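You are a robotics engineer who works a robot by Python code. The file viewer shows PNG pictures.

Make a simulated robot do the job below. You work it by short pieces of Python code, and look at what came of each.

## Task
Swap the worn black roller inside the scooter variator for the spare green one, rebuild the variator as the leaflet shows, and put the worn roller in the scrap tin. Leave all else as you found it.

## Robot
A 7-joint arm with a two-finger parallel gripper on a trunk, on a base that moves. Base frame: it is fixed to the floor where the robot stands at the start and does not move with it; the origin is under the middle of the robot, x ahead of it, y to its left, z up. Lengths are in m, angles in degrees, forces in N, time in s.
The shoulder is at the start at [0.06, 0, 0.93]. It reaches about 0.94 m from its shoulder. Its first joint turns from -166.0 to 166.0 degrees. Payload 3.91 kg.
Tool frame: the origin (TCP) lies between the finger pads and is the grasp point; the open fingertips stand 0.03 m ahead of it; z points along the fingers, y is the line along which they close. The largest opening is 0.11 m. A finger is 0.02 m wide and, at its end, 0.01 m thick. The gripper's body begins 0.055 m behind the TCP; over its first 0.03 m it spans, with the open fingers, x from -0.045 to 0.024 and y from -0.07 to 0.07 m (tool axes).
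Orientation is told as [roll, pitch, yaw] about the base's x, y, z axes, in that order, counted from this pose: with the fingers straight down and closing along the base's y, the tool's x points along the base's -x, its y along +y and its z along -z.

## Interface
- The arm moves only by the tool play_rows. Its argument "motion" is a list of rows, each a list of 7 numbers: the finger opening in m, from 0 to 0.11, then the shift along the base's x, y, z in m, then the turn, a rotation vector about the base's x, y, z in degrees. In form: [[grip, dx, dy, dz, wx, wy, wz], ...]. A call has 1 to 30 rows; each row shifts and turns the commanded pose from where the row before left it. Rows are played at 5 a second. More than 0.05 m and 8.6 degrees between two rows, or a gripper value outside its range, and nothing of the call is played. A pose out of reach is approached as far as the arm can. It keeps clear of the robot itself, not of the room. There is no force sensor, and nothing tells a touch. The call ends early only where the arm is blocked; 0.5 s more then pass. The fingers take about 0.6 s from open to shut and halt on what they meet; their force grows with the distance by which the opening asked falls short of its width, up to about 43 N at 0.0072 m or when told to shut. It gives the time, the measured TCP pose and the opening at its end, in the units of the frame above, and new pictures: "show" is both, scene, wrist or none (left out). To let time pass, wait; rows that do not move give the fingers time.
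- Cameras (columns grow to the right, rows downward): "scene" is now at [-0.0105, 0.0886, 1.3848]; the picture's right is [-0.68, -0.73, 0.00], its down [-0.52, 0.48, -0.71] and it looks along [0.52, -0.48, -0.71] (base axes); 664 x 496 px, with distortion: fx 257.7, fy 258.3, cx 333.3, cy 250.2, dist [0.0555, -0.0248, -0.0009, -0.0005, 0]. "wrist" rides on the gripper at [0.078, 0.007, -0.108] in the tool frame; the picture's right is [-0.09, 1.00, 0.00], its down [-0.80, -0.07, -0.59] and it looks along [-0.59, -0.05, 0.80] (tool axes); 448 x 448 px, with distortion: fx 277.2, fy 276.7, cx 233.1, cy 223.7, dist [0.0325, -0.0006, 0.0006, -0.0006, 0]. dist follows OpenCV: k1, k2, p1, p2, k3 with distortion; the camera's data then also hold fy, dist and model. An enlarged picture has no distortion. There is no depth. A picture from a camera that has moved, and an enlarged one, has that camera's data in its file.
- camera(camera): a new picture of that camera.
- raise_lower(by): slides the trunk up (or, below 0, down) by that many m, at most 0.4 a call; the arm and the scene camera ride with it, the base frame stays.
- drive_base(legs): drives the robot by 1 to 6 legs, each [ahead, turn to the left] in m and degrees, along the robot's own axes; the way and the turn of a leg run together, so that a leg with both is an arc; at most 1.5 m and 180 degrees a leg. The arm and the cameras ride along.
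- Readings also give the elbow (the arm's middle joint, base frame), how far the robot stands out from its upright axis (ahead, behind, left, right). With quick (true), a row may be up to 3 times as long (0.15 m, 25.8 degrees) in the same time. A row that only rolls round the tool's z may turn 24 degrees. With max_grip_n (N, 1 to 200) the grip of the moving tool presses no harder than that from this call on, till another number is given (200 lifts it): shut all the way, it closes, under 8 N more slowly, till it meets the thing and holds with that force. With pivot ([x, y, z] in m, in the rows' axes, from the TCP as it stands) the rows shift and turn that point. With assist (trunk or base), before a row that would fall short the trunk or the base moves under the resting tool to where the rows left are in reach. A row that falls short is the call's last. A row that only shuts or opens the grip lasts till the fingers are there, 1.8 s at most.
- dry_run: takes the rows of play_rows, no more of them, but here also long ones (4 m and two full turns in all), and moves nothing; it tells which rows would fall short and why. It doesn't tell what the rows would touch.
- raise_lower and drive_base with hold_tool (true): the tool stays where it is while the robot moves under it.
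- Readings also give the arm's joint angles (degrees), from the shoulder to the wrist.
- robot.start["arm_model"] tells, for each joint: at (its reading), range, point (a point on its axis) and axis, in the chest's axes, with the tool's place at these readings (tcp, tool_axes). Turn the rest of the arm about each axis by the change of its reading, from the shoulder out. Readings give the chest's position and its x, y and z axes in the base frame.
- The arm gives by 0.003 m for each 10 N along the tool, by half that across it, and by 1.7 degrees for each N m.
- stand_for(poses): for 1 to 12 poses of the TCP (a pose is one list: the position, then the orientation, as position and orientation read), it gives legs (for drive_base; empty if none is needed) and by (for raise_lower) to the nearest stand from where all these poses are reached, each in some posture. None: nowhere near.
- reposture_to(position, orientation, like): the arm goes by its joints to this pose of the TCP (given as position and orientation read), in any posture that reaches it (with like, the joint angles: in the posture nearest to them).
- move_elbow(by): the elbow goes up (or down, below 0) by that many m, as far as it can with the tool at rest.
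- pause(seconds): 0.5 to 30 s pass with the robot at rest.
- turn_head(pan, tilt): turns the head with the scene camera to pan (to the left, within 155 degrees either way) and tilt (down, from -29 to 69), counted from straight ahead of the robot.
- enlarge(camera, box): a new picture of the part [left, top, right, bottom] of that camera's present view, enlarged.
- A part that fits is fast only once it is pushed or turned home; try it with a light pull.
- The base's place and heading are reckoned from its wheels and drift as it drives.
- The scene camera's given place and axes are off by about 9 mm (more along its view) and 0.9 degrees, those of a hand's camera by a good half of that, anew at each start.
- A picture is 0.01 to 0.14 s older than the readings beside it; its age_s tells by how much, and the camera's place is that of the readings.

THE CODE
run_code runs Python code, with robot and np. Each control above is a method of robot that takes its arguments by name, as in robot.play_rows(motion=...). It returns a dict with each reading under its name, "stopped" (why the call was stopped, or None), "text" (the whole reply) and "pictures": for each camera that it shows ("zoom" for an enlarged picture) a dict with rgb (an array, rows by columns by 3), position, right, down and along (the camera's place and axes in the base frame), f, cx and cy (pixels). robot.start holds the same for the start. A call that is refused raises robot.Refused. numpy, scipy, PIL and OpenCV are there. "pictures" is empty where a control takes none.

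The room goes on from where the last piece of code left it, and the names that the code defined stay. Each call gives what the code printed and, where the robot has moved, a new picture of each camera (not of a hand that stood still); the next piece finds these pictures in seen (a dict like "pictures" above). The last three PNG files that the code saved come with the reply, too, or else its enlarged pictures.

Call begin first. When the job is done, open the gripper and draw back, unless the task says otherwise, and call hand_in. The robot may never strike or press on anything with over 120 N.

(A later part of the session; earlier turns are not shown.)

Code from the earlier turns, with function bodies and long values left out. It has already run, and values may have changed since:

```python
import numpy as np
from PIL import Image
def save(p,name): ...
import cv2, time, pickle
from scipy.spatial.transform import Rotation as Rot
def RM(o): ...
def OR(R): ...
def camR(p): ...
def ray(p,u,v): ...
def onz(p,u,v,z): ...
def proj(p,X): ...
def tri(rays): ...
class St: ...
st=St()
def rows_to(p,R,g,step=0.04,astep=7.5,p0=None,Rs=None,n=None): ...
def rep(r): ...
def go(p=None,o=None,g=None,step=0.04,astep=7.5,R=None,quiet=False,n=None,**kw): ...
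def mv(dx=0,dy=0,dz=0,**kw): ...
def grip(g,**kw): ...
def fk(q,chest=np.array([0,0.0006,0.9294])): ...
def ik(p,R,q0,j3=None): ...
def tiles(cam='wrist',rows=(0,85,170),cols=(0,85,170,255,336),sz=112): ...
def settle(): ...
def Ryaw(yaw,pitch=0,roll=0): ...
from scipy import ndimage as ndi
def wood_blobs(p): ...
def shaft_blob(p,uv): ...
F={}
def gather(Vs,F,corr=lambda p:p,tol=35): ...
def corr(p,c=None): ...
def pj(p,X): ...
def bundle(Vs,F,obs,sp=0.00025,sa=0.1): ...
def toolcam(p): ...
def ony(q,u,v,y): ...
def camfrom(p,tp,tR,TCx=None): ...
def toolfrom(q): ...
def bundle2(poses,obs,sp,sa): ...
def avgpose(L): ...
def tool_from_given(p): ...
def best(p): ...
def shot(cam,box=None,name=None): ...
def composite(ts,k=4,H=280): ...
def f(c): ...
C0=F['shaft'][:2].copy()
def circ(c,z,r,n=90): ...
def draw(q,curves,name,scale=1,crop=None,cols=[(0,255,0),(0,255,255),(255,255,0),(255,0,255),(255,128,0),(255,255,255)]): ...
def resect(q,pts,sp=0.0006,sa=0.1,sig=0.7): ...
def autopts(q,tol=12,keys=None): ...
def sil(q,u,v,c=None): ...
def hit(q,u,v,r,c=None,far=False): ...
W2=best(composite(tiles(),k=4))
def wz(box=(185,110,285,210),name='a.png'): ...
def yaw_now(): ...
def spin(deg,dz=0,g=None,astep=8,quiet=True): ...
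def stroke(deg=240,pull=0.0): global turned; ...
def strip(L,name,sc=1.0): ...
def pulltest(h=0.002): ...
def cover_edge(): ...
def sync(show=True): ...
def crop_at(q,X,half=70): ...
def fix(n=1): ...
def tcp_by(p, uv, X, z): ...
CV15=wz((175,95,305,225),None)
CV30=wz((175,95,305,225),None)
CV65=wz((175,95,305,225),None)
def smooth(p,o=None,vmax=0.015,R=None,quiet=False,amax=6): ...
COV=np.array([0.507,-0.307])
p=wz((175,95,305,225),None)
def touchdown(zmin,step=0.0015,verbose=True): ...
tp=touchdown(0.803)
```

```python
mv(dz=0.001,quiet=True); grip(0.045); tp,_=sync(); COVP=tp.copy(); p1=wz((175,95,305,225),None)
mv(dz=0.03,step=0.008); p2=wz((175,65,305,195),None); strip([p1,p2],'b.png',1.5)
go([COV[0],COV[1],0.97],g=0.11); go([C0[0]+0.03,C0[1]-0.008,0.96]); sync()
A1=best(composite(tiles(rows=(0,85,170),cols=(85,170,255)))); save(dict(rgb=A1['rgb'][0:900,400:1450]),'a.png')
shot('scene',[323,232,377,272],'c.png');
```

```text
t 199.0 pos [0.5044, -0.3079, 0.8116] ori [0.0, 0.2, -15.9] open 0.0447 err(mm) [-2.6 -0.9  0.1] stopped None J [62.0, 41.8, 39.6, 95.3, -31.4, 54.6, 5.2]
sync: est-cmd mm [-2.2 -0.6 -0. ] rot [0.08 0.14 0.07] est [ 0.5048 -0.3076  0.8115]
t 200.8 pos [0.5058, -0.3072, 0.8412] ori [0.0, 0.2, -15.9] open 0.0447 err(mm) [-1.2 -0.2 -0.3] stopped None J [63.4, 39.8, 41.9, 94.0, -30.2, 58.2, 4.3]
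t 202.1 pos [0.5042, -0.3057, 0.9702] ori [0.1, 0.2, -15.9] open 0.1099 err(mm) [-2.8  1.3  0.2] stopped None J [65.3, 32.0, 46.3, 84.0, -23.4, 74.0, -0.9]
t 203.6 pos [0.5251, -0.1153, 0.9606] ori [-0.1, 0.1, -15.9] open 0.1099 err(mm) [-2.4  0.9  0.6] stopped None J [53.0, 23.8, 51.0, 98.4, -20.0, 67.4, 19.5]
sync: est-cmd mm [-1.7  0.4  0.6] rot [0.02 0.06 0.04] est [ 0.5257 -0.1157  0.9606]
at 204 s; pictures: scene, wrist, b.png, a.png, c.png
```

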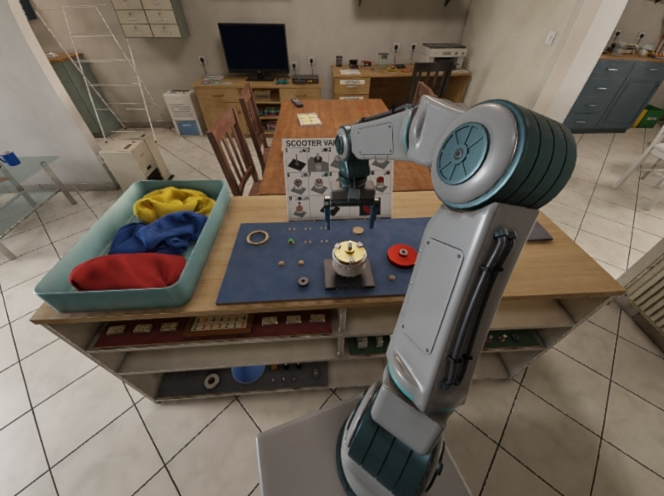

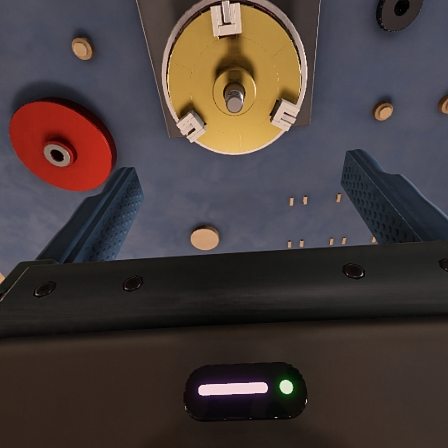

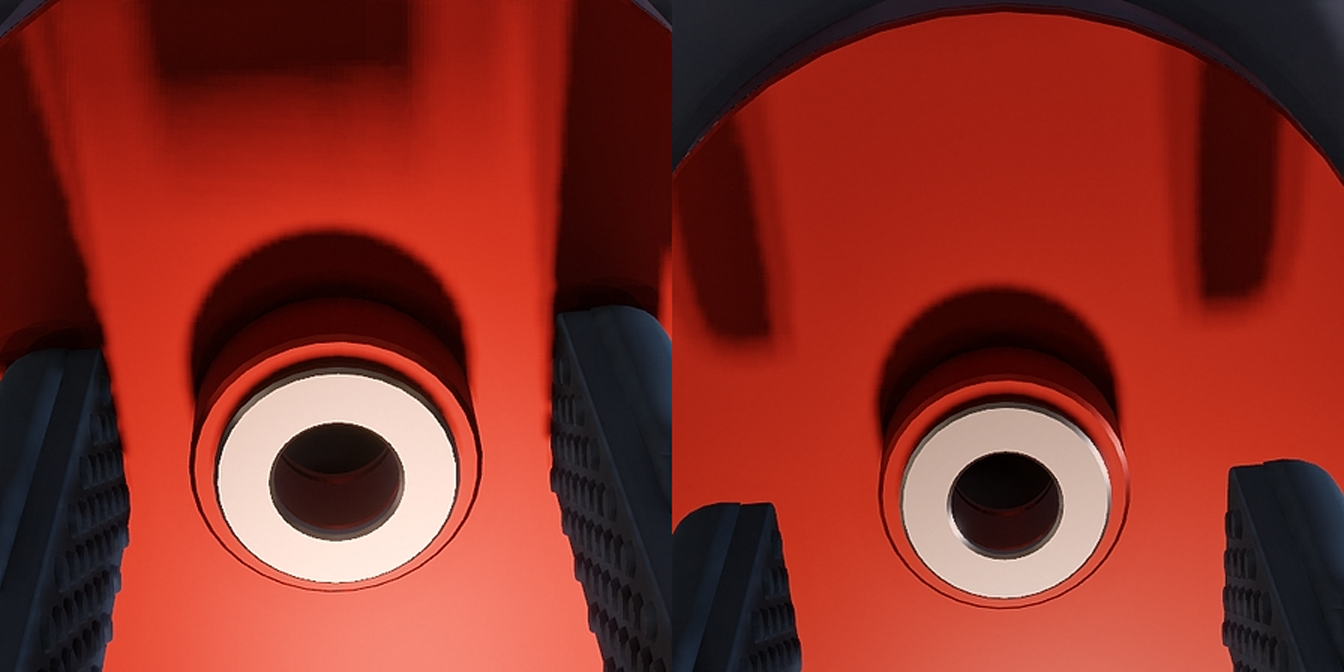

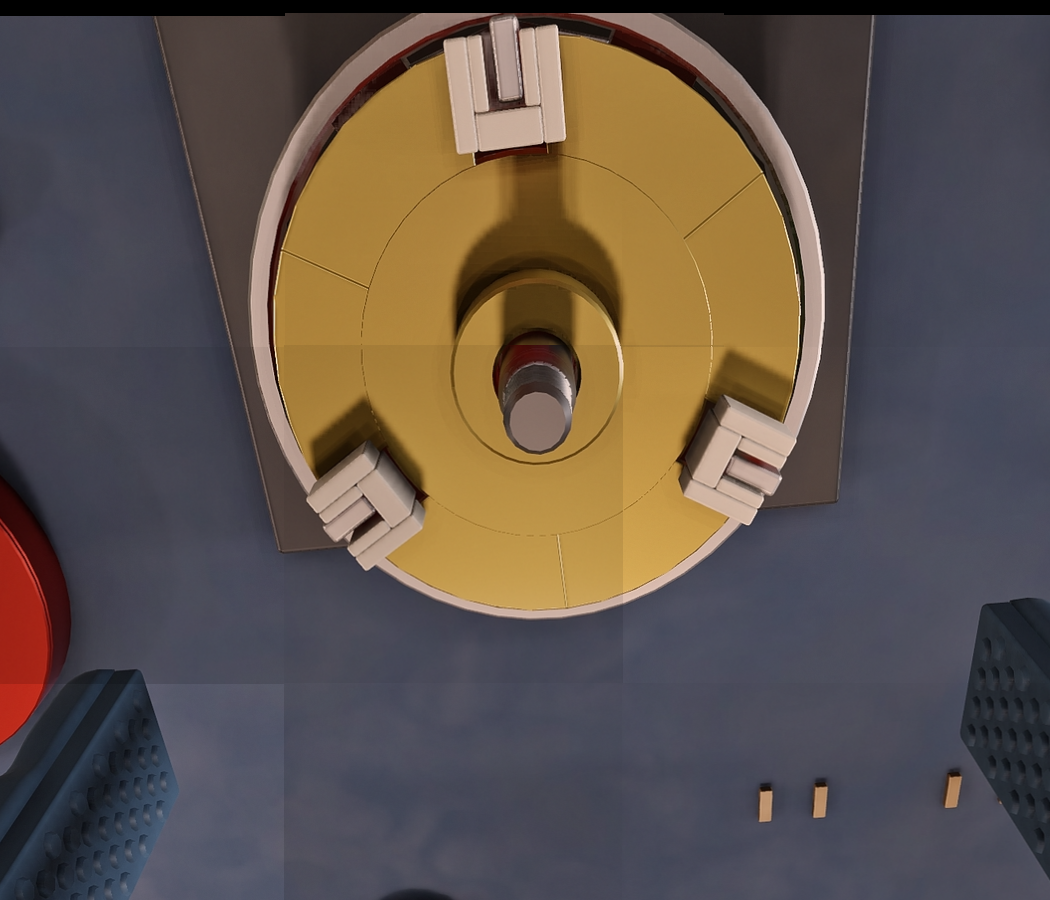

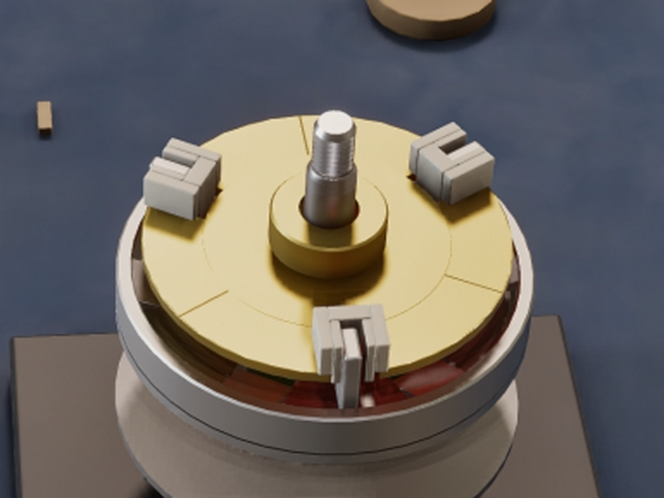

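```python
go([C0[0]-0.005,C0[1]+0.002,0.95]); sync()
A2=best(composite(tiles(rows=(0,85,170),cols=(85,170,255)))); save(dict(rgb=A2['rgb'][0:900,400:1450]),'a.png')
go([0.478,-0.102,0.93],[0,-35,-16],step=0.01); sync()
A3=best(composite(tiles(rows=(0,85,170),cols=(85,170,255)))); Image.fromarray(A3['rgb'][0:900,400:1450]).save('b.png')
```

```text
t 204.8 pos [0.4909, -0.107, 0.9512] ori [0.0, -0.2, -16.0] open 0.1099 err(mm) [-1.6 -0.8  1.2] stopped None J [57.2, 18.4, 52.4, 106.6, -16.3, 62.8, 17.3]
sync: est-cmd mm [-1.6 -0.5  1.1] rot [-0.02 -0.07 -0.02] est [ 0.4909 -0.1066  0.9511]
t 206.7 pos [0.4758, -0.1028, 0.9301] ori [0.3, -35.1, -16.1] open 0.1099 err(mm) [-2.2 -0.8  0.1] stopped None J [67.0, -1.8, 52.9, 134.5, 1.0, 11.5, 1.6]
sync: est-cmd mm [-1.4 -0.1 -0. ] rot [ 0.22 -0.16  0.05] est [ 0.4766 -0.1021  0.93  ]
at 207 s; pictures: scene, wrist, a.png, b.png
```

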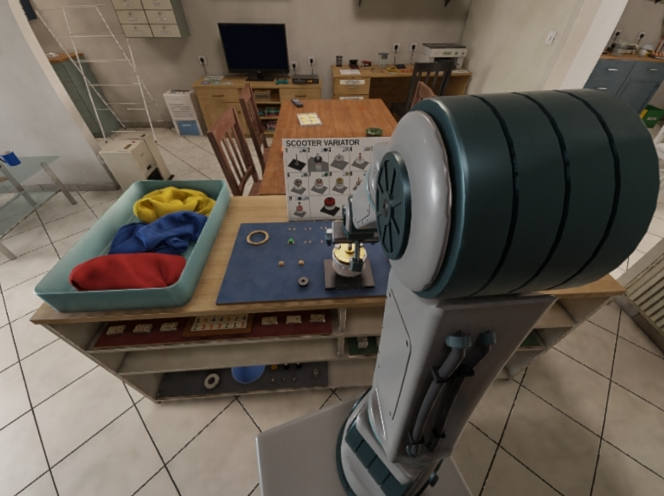

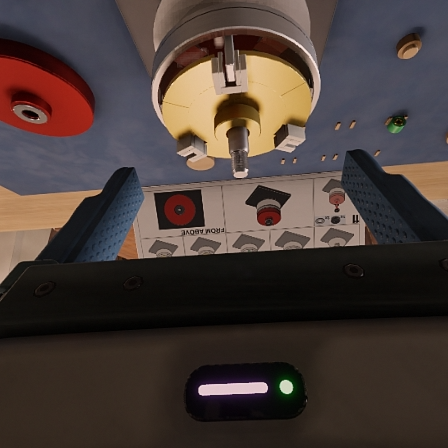

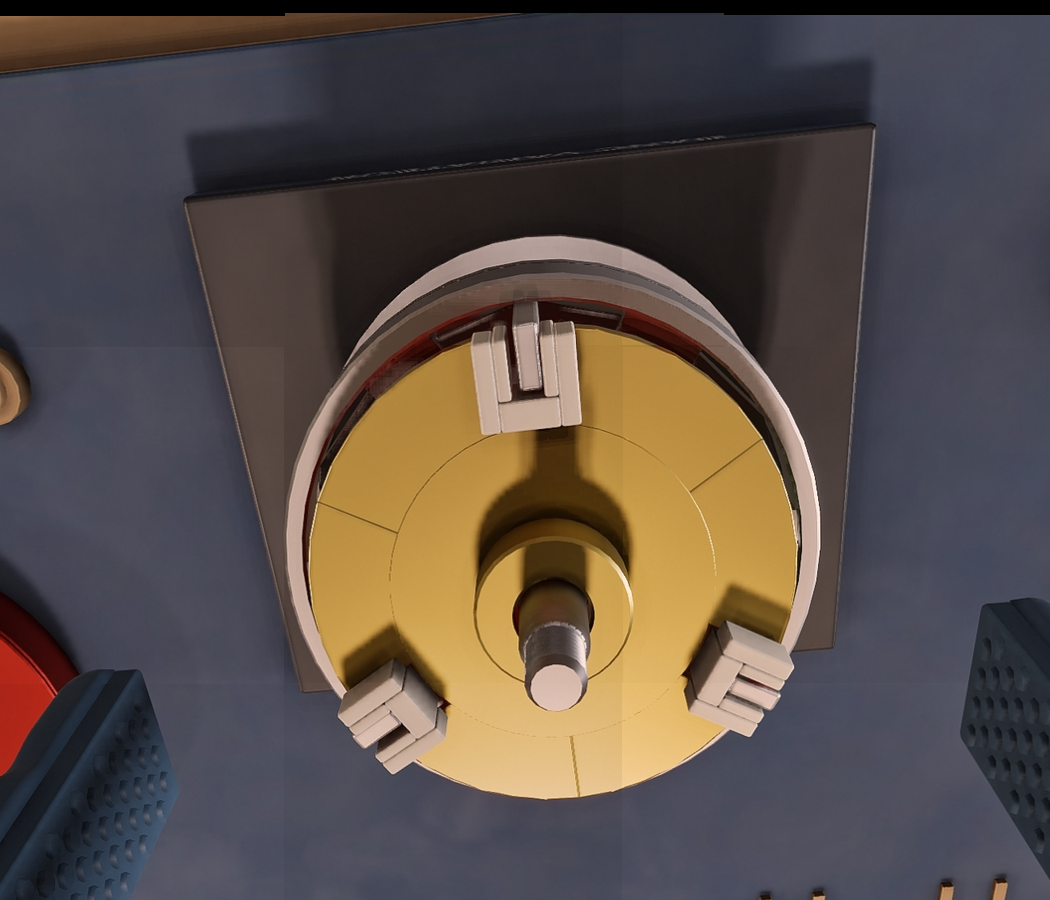

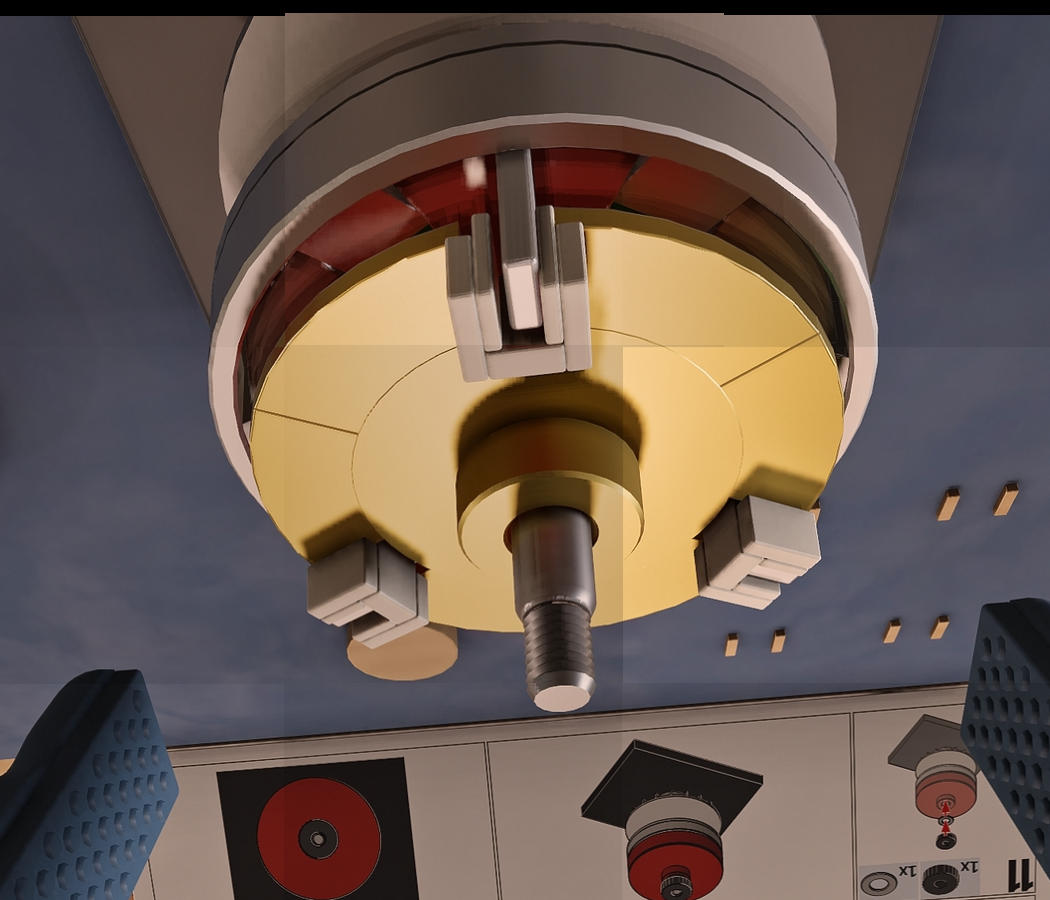

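```python
go([C0[0]-0.005,C0[1]+0.002,0.96],[0,0,-16],step=0.01)
O=np.array([400,0])
A1=resect(A1,autopts(A1,20)+[(F['shaft'],O+[537.5,421.5])])
A2=resect(A2,autopts(A2,20)+[(F['shaft'],O+[555,686.5])])
A3=resect(A3,autopts(A3,20)+[(F['shaft'],O+[562,698.5])])
def pol(X): d=X[:2]-C0; return 'r %.2f a %.2f z %.4f'%(np.linalg.norm(d)*1000,np.degrees(np.arctan2(d[1],d[0])),X[2])
for n,pts in dict(g1_inL=[(458,153),(482,435),(463,381)],g1_inR=[(566,141),(582,425),(591,369)],g1_outL=[(445,41),(473,345),(447,297)],rib1_in=[(510,99),(531,390),(525,328)],g2_c=[(728,398),(731,624),(752,531)],g3_c=[(368,443),(395,661),(366,582)],seam=[(368,289),(398,533),(357,434)],seamR=[(686,238),(692,493),(722,386)],seamRo=[(762,174),(761,440),(817,334)]).items():
    X,e=tri([ray(q,*(O+uv)) for q,uv in zip((A1,A2,A3),pts)]); print(n,pol(X),np.round(np.array(e)*1000,2))
for n,uv in dict(bossL=(456,505),bossR=(644,515),plateL=(251,440),plateR=(844,400),rimL=(208,380),rimR=(879,340),shL=(513,570),shR=(595,565),thL=(525,650),thR=(593,650),boreL=(504,536),boreR=(599,533)).items(): print(n,np.round(sil(A3,*(O+uv)),4))
for n,uv,r in [('boss top',(550,473),0.014),('boss bot',(548,418),0.014),('rim top',(545,113),0.0498),('plate edge',(610,227),0.044),('step',(557,603),0.006)]: print(n,hit(A3,*(O+uv),r))
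```

```text
t 208.7 pos [0.4899, -0.1081, 0.9603] ori [-0.1, 0.0, -16.0] open 0.1099 err(mm) [-2.6 -1.9  0.3] stopped None J [59.5, 18.5, 55.1, 105.8, -16.7, 64.4, 17.6]
resect [-0.18 -0.38  0.55] [ 0.02 -0.13  0.04] res 0.21
resect [-0.08  0.5   0.14] [ 0.04 -0.01  0.07] res 0.35
resect [-0.19 -0.95  0.31] [-0.02 -0.12  0.02] res 0.42
g1_inL r 31.81 a -179.48 z 0.8745 [0.18 0.24 0.21]
g1_inR r 31.41 a 151.49 z 0.8746 [0.14 0.23 0.18]
g1_outL r 44.48 a 175.84 z 0.8747 [0.11 0.33 0.29]
rib1_in r 36.16 a 165.33 z 0.8728 [0.2  0.31 0.21]
g2_c r 31.67 a 63.21 z 0.8740 [0.48 0.68 0.32]
g3_c r 29.78 a -92.09 z 0.8763 [0.74 0.93 0.59]
seam r 29.25 a -132.51 z 0.8659 [0.11 0.27 0.16]
seamR r 29.72 a 106.18 z 0.8659 [0.18 0.27 0.16]
seamRo r 43.58 a 106.57 z 0.8657 [0.14 0.14 0.11]
bossL [0.0139 0.8704]
bossR [0.014  0.8749]
plateL [0.0436 0.8659]
plateR [0.0439 0.8677]
rimL [0.0498 0.8586]
rimR [0.0497 0.8616]
shL [0.0059 0.8817]
shR [0.0062 0.882 ]
thL [0.0048 0.8951]
thR [0.0049 0.896 ]
boreL [0.007  0.8758]
boreR [0.0072 0.8766]
boss top [ 0.4842 -0.1037  0.8761]
boss bot [ 0.4843 -0.1035  0.8669]
rim top [ 0.4505 -0.0915  0.8564]
plate edge [ 0.4589 -0.0871  0.8661]
step [ 0.4918 -0.1062  0.8915]
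at 209 s; pictures: scene, wrist
```

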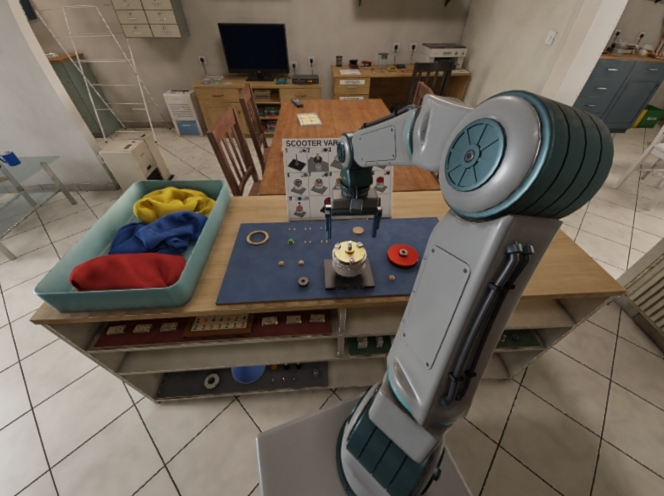

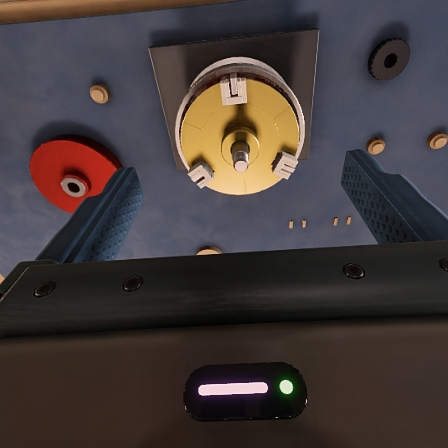

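```python
def find_shaft(p,guess=None,rad=0.00385):
    # fit the outline of the shaft's flat top near its predicted place
    X=F['shaft']; c=pj(p,circ(X,X[2],rad,48)[:-1]); c0=pj(p,X)[0]
    g=cv2.GaussianBlur(p['rgb'].astype(np.float32).mean(2),(0,0),0.8)
    n=(c-c0)/np.linalg.norm(c-c0,axis=1)[:,None]
    def score(d):
        a=c+d-1.5*n; b=c+d+1.5*n
        return np.sqrt(np.abs(ndi.map_coordinates(g,a.T[::-1],order=1)-ndi.map_coordinates(g,b.T[::-1],order=1))).mean()
    d0=np.zeros(2) if guess is None else np.array(guess)-c0
    G=[d0+np.array([i,j]) for i in np.arange(-18,18.1,1) for j in np.arange(-18,18.1,1)]
    d=max(G,key=score); G=[d+np.array([i,j]) for i in np.arange(-1,1.1,.2) for j in np.arange(-1,1.1,.2)]; d=max(G,key=score)
    return c0+d,c+d
def show_pts(p,pts,name,sc=2):
    im=cv2.resize(p['rgb'].astype(np.uint8),None,fx=sc,fy=sc,interpolation=cv2.INTER_CUBIC)
    for a in pts: cv2.circle(im,(int((a[0]+.5)*sc*16-8),int((a[1]+.5)*sc*16-8)),16,(0,255,0),-1,cv2.LINE_AA,4)
    if name: Image.fromarray(im).save(name)
    return im
def centre_on_shaft(box=(185,130,295,240),name=None):
    tp,tR=sync(False); p=wz(box,None); uv,c=find_shaft(p); t=tcp_by(p,uv,F['shaft'],0.5*(tp[2]+st.p[2]))
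    print('vision-C0 mm',((t[:2]-C0)*1000).round(2),'est-C0',((tp[:2]-C0)*1000).round(2),'z est',tp[2].round(4),'cmd',st.p)
    if name: show_pts(p,c,name)
    return t,p
st.p[0]-=0.0015; st.p[1]-=0.0005
go([C0[0],C0[1],0.93],[0,0,-15],g=0.034,step=0.01)
go([C0[0],C0[1],0.909],step=0.006)
t,p=centre_on_shaft(name='a.png')
shot('scene',[323,232,377,272],'c.png');
```

```text
t 210.0 pos [0.4979, -0.1081, 0.9299] ori [0.0, -0.1, -15.3] open 0.0681 err(mm) [ 0.4  0.1 -0.1] stopped None J [56.9, 21.6, 53.0, 107.4, -19.8, 60.6, 19.3]
t 211.6 pos [0.4954, -0.1074, 0.9094] ori [-0.1, -0.1, -15.3] open 0.0343 err(mm) [-2.1  0.8  0.4] stopped None J [56.3, 23.7, 53.0, 109.0, -22.3, 58.1, 21.6]
vision-C0 mm [-0.08  0.97] est-C0 [-0.88  0.6 ] z est 0.9087 cmd [ 0.4975 -0.1082  0.909 ]
at 212 s; pictures: scene, wrist, a.png, c.png
```

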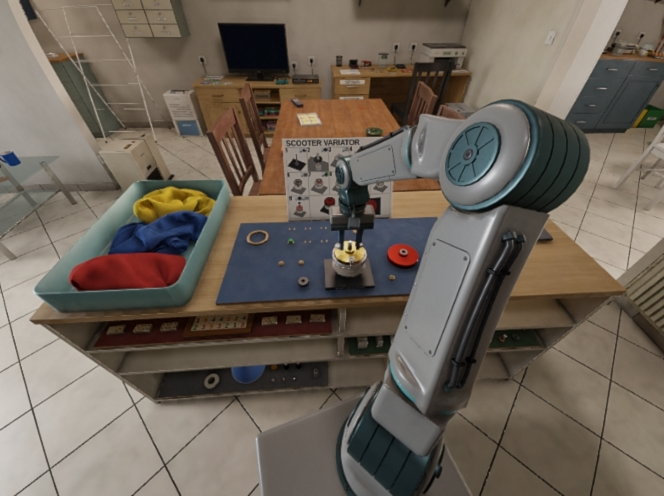

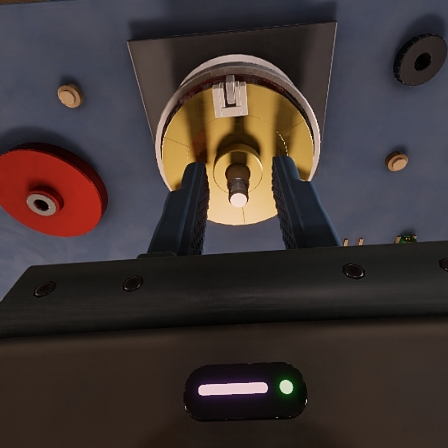

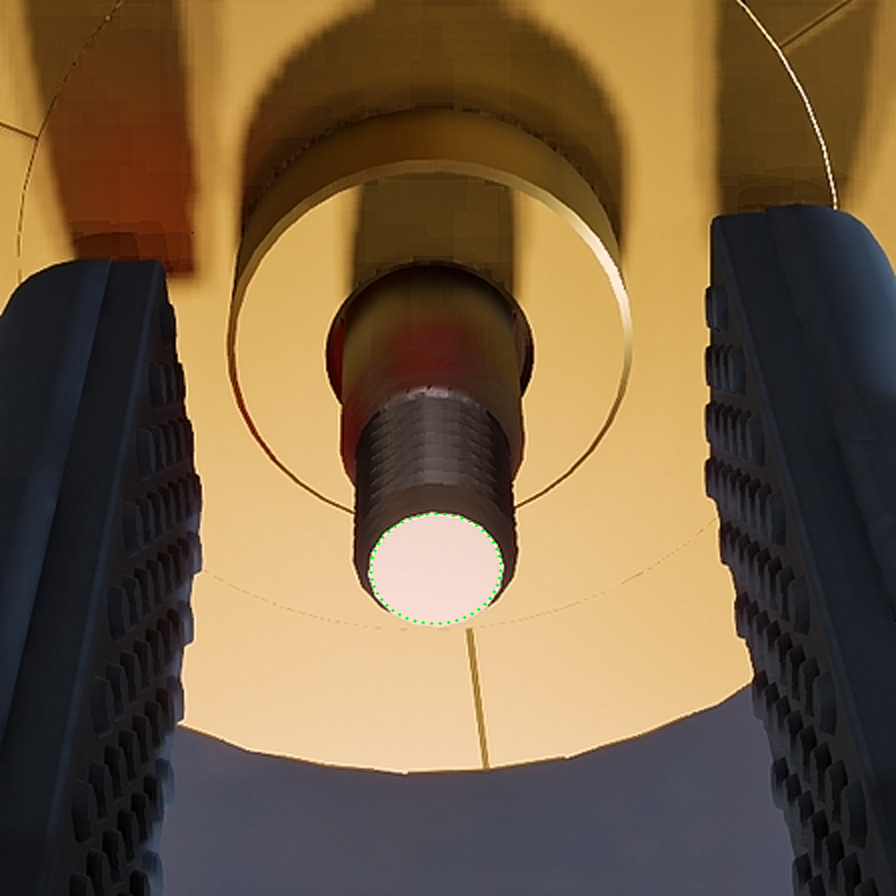

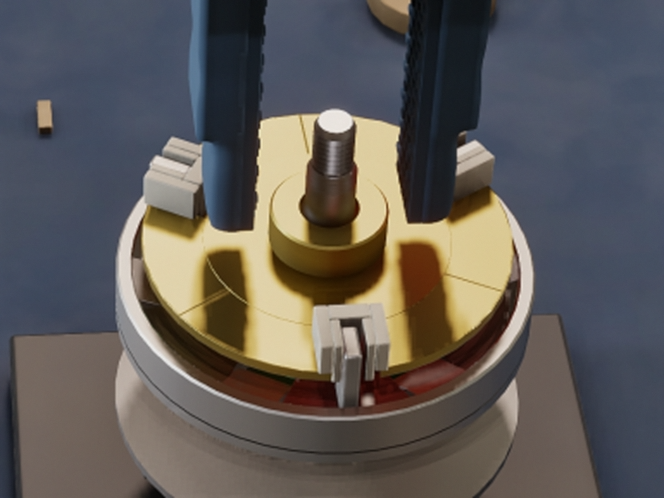

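```python
st.p[:2]=t[:2]
go([C0[0],C0[1],0.8975],step=0.003); t,p=centre_on_shaft()
if np.linalg.norm(t[:2]-C0)>0.0004:
    st.p[:2]=t[:2]; go([C0[0],C0[1],0.8975]); t,p=centre_on_shaft()
def platecomp():
    sync(); return best(composite(tiles(rows=(60,150),cols=(140,230))))
def pc(p): return dict(rgb=p['rgb'][250:1040,570:1360])
P0=platecomp()
grip(0.0,max_grip_n=25); P1=platecomp(); t,p=centre_on_shaft()
strip([pc(P0),pc(P1)],'a.png'); ref=shot('scene',[323,228,377,272],'c.png')
```

```text
t 213.2 pos [0.4957, -0.1094, 0.897] ori [-0.1, -0.1, -15.3] open 0.0343 err(mm) [-1.8 -1.2 -0.5] stopped None J [55.8, 24.5, 52.1, 110.0, -23.2, 56.5, 22.1]
vision-C0 mm [-0.85 -0.56] est-C0 [-1.93 -0.48] z est 0.8973 cmd [ 0.4975 -0.1082  0.8975]
t 214.1 pos [0.4968, -0.108, 0.897] ori [-0.1, -0.1, -15.3] open 0.0343 err(mm) [-0.7  0.2 -0.5] stopped None J [55.6, 24.5, 52.0, 110.0, -23.2, 56.5, 22.2]
vision-C0 mm [-0.29  0.32] est-C0 [-0.59  0.2 ] z est 0.8966 cmd [ 0.4975 -0.1082  0.8975]
sync: est-cmd mm [-0.6  0.2 -0.9] rot [-0.14 -0.08 -0.26] est [ 0.4969 -0.108   0.8966]
t 215.9 pos [0.4967, -0.1084, 0.8969] ori [-0.1, -0.1, -15.3] open 0.0276 err(mm) [-0.8 -0.2 -0.6] stopped None J [55.6, 24.5, 52.0, 110.0, -23.3, 56.5, 22.3]
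sync: est-cmd mm [-0.6  0.1 -0.9] rot [-0.16 -0.08 -0.26] est [ 0.4969 -0.1081  0.8966]
vision-C0 mm [-0.3   0.22] est-C0 [-0.54  0.06] z est 0.8966 cmd [ 0.4975 -0.1082  0.8975]
at 217 s; pictures: scene, wrist, a.png, c.png
```

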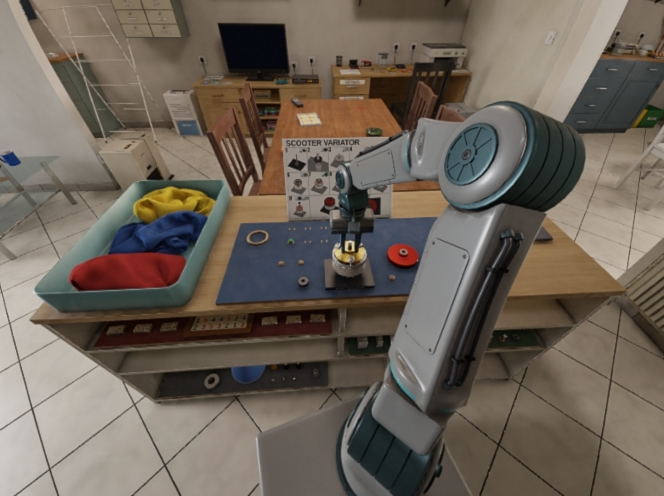

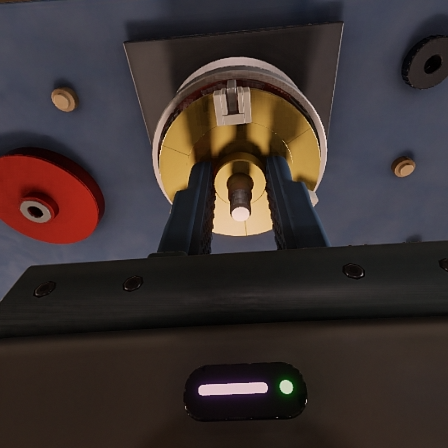

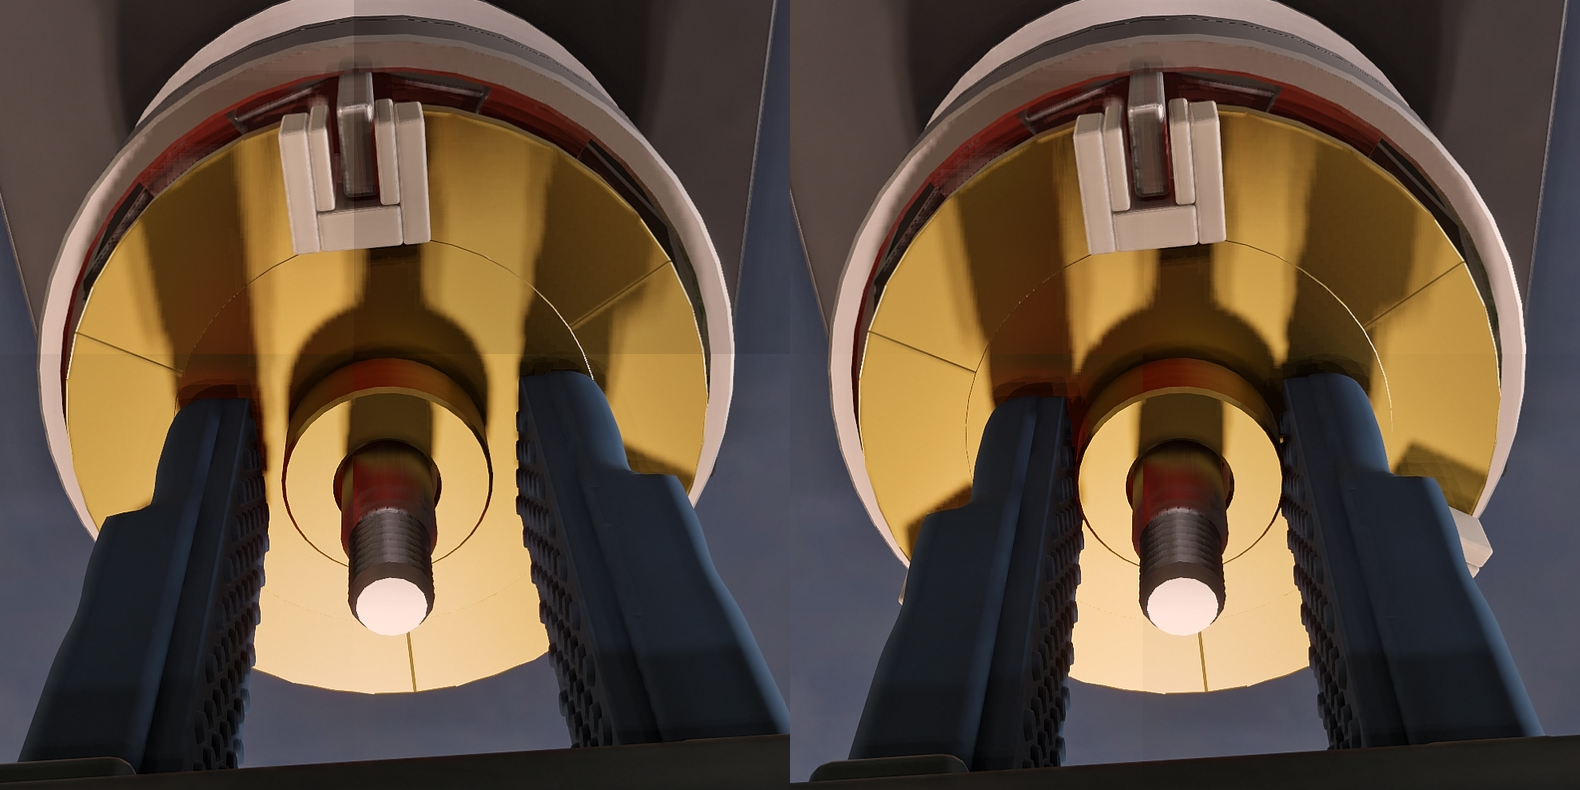

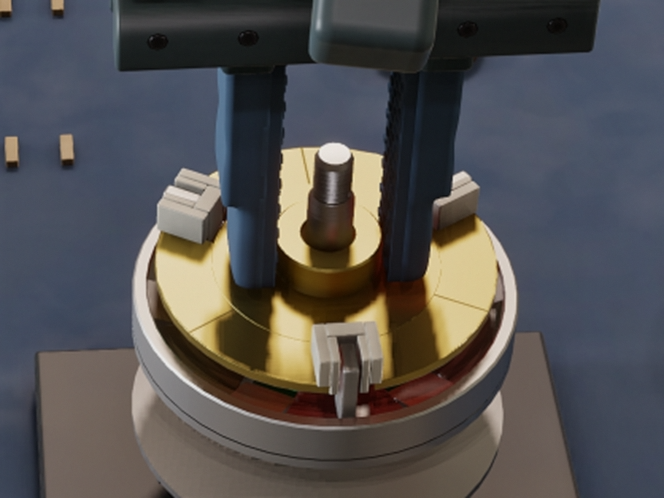

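```python
PLgrip=(st.p.copy(),st.R.copy())
mv(dz=0.006,step=0.0015); P6=platecomp(); t,p=centre_on_shaft(); S6=shot('scene',[323,228,377,272])
mv(dz=0.008,step=0.0015); P14=platecomp(); t,p=centre_on_shaft(); S14=shot('scene',[323,228,377,272])
strip([pc(P6),pc(P14)],'a.png'); strip([S6,S14],'b.png',1.3)
```

```text
t 218.0 pos [0.497, -0.1076, 0.9022] ori [-0.1, -0.1, -15.3] open 0.0276 err(mm) [-0.5  0.6 -1.3] stopped None J [55.9, 24.0, 52.3, 109.5, -22.6, 57.2, 21.8]
sync: est-cmd mm [-0.2  0.9 -1.3] rot [-0.14 -0.08 -0.23] est [ 0.4973 -0.1073  0.9022]
vision-C0 mm [-0.11  0.34] est-C0 [-0.22  0.9 ] z est 0.9021 cmd [ 0.4975 -0.1082  0.9035]
t 220.5 pos [0.4971, -0.107, 0.911] ori [-0.1, -0.1, -15.3] open 0.0276 err(mm) [-0.4  1.2 -0.5] stopped None J [56.0, 23.4, 52.6, 108.7, -22.0, 58.4, 21.2]
sync: est-cmd mm [-0.4  0.4 -0.7] rot [-0.15 -0.04 -0.23] est [ 0.4971 -0.1077  0.9108]
vision-C0 mm [0.11 0.4 ] est-C0 [-0.41  0.42] z est 0.9108 cmd [ 0.4975 -0.1082  0.9115]
at 222 s; pictures: scene, wrist, a.png, b.png
```

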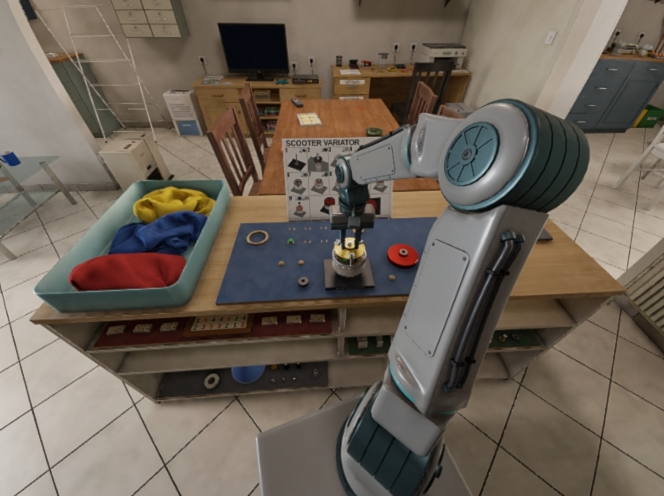

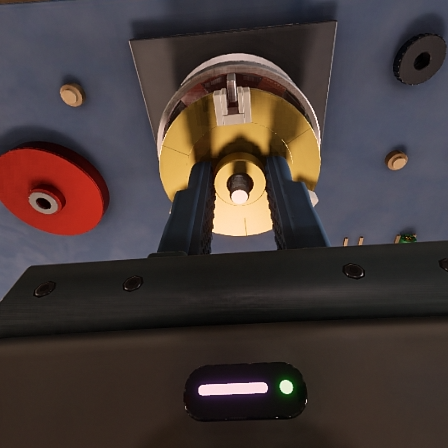

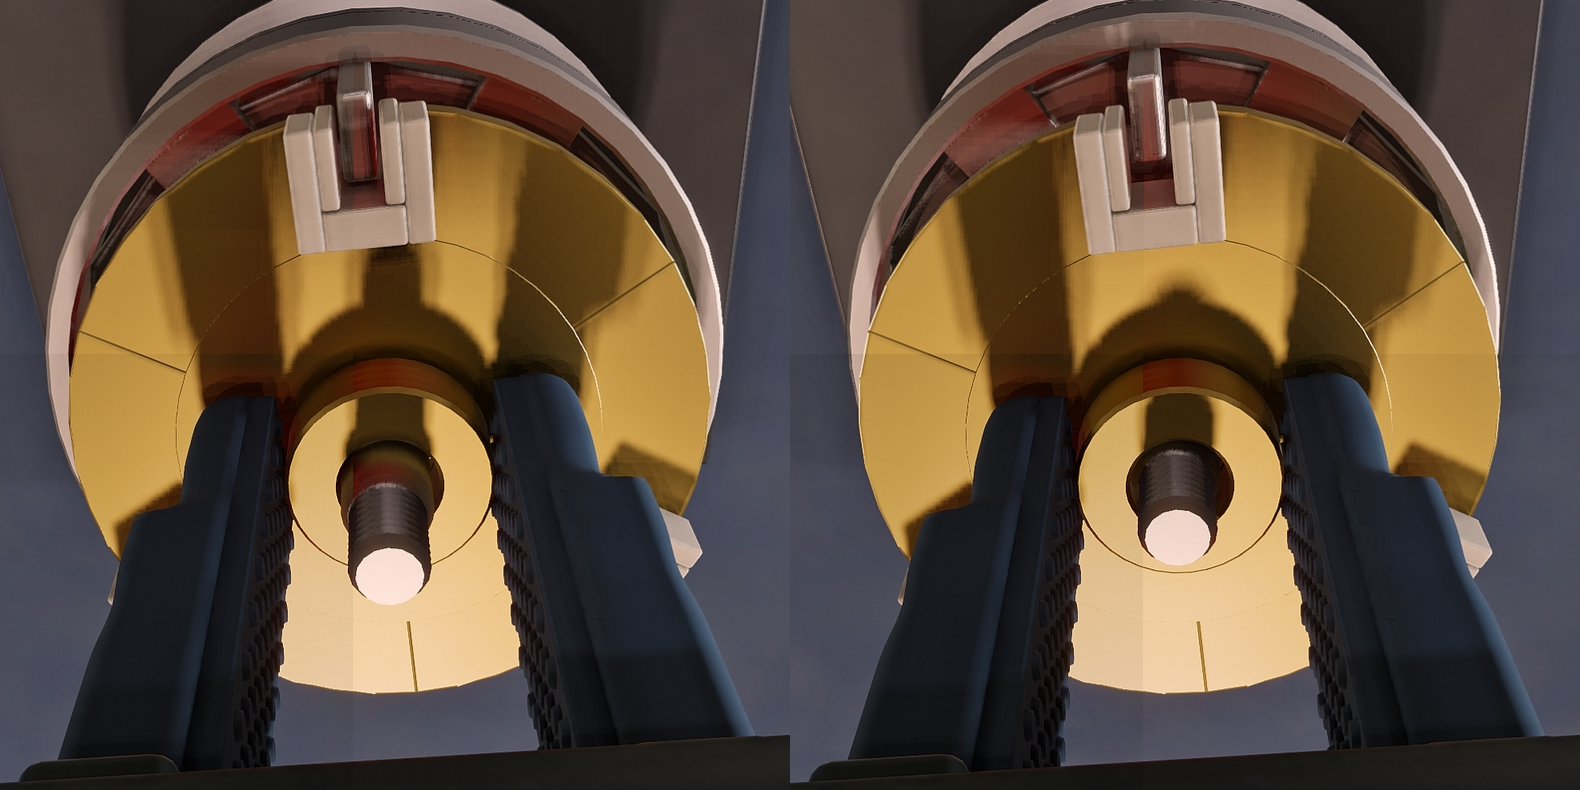

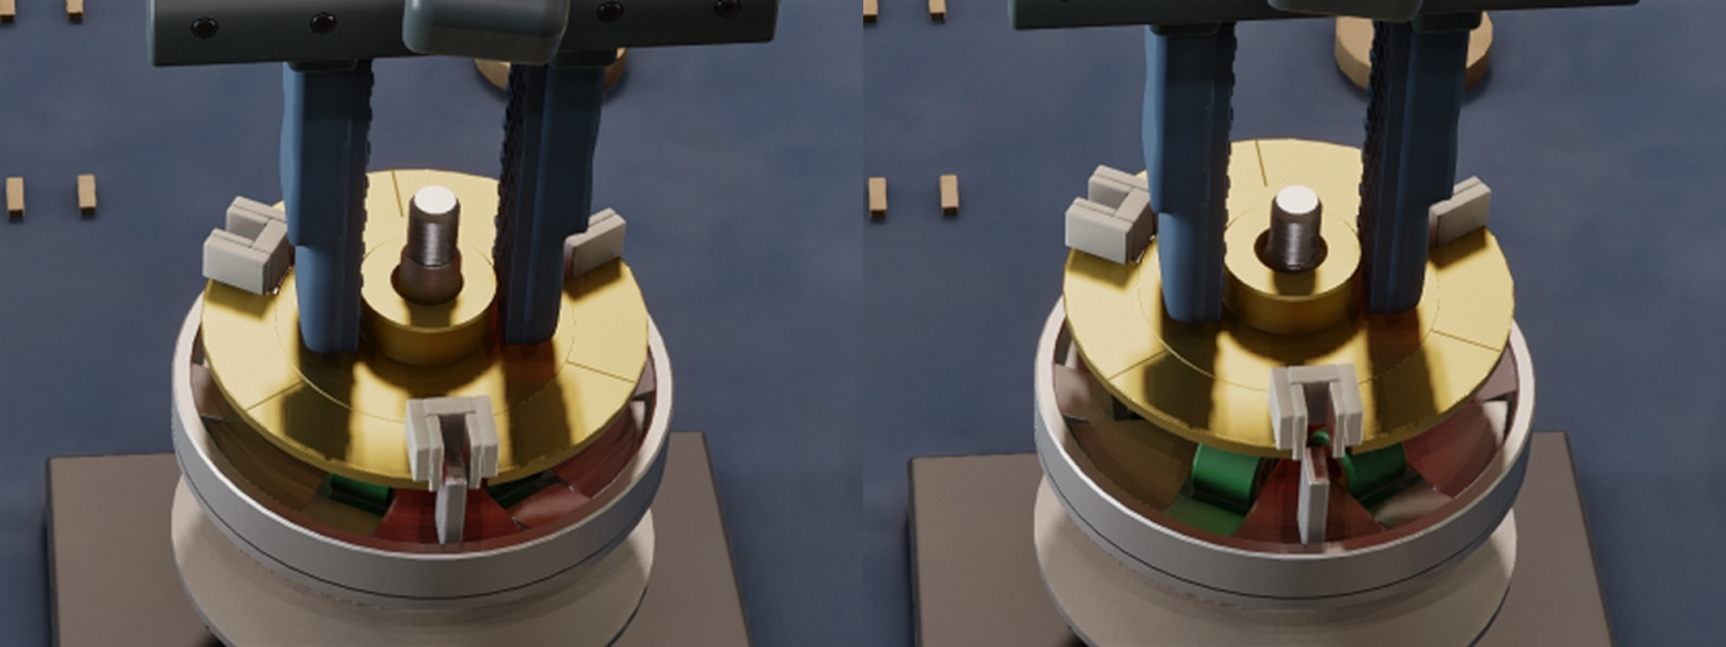

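```python
mv(dz=0.008,step=0.002); P22=platecomp(); t,p=centre_on_shaft()
mv(dz=0.012,step=0.002); P34=platecomp()
mv(dz=0.012,step=0.002); P46=platecomp()
mv(dz=0.025,step=0.004); P71=platecomp()
strip([pc(P22),pc(P34),pc(P46)],'a.png',0.8); shot('scene',[323,222,377,272],'b.png')
Sx=corr(shot('scene'))
U=np.array([np.cos(np.radians(-15.7)),np.sin(np.radians(-15.7))]); Vv=np.array([-U[1],U[0]])
def uv_(X): return np.round([(X[:2]-C0)@U,(X[:2]-C0)@Vv,X[2]],4)
def w2(u,v): return (1791-u,1119-v)
for n,a,b in [('footL',(289,220.3),w2(207,898)),('footR',(393.7,217.5),w2(1520,772))]:
    X,e=tri([ray(Sx,*a),ray(W2,*b)]); print(n,uv_(X),e)
X,e=tri([ray(Sx,311,170.3),ray(W2,*w2(500,294))]); print('mid',uv_(X),e)
print('disc',uv_(F['disc']))
```

```text
t 222.6 pos [0.4968, -0.1088, 0.9209] ori [-0.1, -0.1, -15.1] open 0.0276 err(mm) [-0.7 -0.6  1.4] stopped None J [56.5, 22.7, 52.9, 108.1, -21.1, 59.3, 20.5]
sync: est-cmd mm [-0.2 -0.2  0.3] rot [-0.12 -0.01 -0.15] est [ 0.4973 -0.1084  0.9198]
vision-C0 mm [-0.26 -0.  ] est-C0 [-0.17 -0.32] z est 0.9197 cmd [ 0.4975 -0.1082  0.9195]
t 225.1 pos [0.4988, -0.1091, 0.9301] ori [-0.1, 0.0, -15.1] open 0.0276 err(mm) [ 1.3 -0.9 -1.4] stopped None J [57.0, 21.8, 53.4, 107.1, -20.0, 60.9, 19.5]
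sync: est-cmd mm [ 0.6 -0.7 -1.3] rot [-0.08 -0.03 -0.18] est [ 0.4981 -0.1088  0.9302]
t 227.3 pos [0.4986, -0.1088, 0.9429] ori [-0.1, 0.0, -15.1] open 0.0276 err(mm) [ 1.1 -0.6 -0.6] stopped None J [57.4, 20.8, 53.7, 105.9, -18.9, 62.7, 18.6]
sync: est-cmd mm [ 0.7 -0.6 -0.2] rot [-0.09 -0.03 -0.12] est [ 0.4982 -0.1088  0.9433]
t 229.5 pos [0.4991, -0.1069, 0.9684] ori [-0.1, -0.1, -15.1] open 0.0276 err(mm) [ 1.6  1.3 -0.1] stopped None J [58.0, 19.1, 54.3, 103.3, -17.0, 66.1, 17.0]
sync: est-cmd mm [ 1.   0.8 -0.6] rot [-0.08 -0.05 -0.14] est [ 0.4985 -0.1074  0.9679]
footL [0.2965 0.2049 0.7596] [0.0004886451751996225, 0.0004886451751996834]
footR [ 0.3254 -0.2278  0.7329] [0.0010492467615252638, 0.0010492467615255022]
mid [0.3733 0.1114 0.9243] [0.005279863439269661, 0.005279863439269569]
disc [ 0.2102 -0.0599  0.7658]
at 230 s; pictures: scene, wrist, a.png, b.png
```

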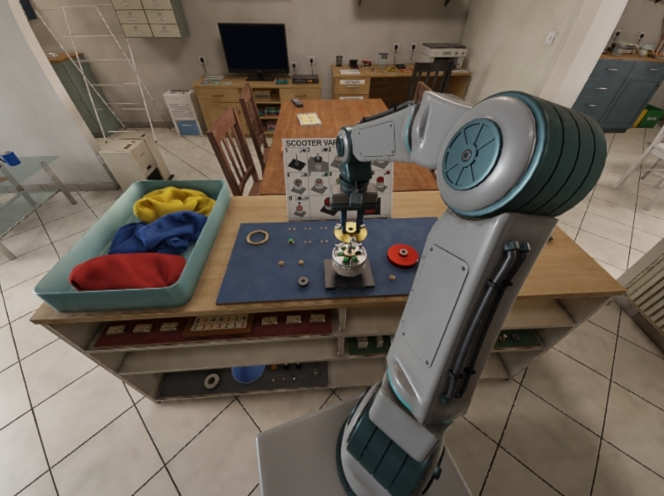

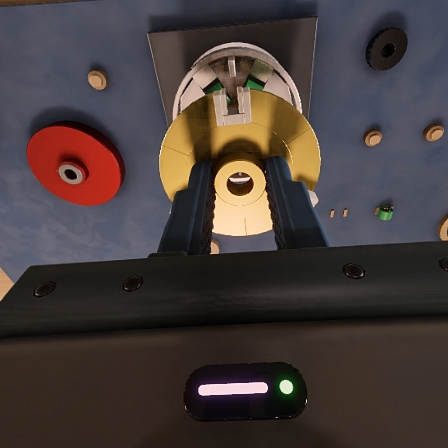

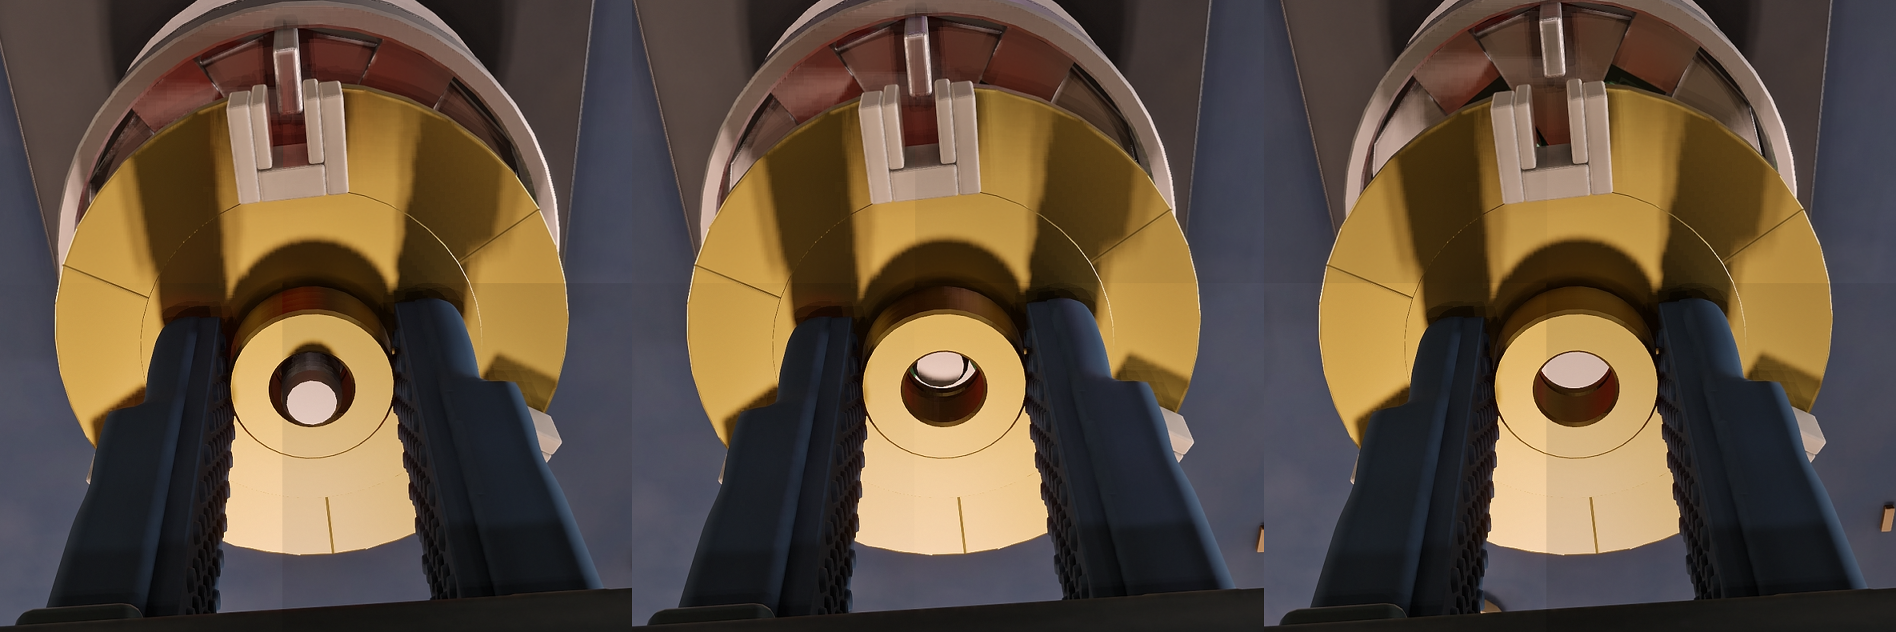

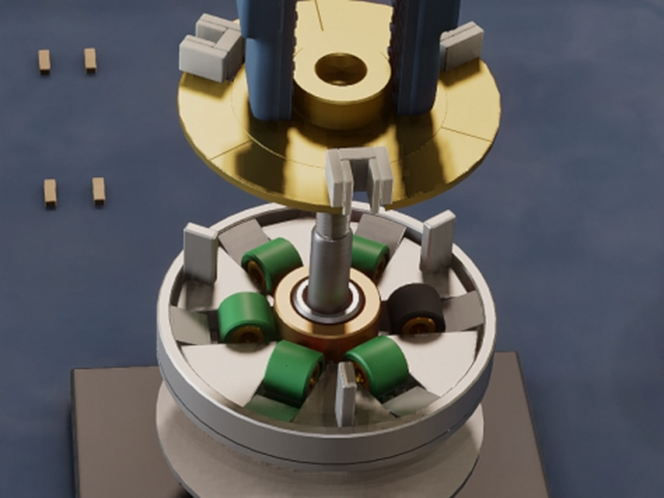

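```python
D=F['disc']
smooth([D[0],D[1],0.9685]); smooth([D[0],D[1],0.825]); Pd=platecomp()
strip([pc(P71),pc(Pd)],'a.png'); shot('scene',[332,205,386,245],'b.png');
```

```text
t 235.3 pos [0.6841, -0.2227, 0.9686] ori [-0.1, 0.0, -15.1] open 0.0276 err(mm) [0.5 0.  0.1] stopped None J [34.8, 53.6, 43.5, 43.7, -33.8, 91.4, 8.8]
t 239.0 pos [0.6842, -0.222, 0.8245] ori [-0.1, 0.0, -15.1] open 0.0276 err(mm) [ 0.6  0.7 -0.5] stopped None J [38.5, 58.8, 41.7, 60.1, -36.6, 72.7, 13.8]
sync: est-cmd mm [ 0.7  0.8 -1.1] rot [-0.12 -0.05 -0.13] est [ 0.6843 -0.2219  0.8239]
at 239 s; pictures: scene, wrist, a.png, b.png
```

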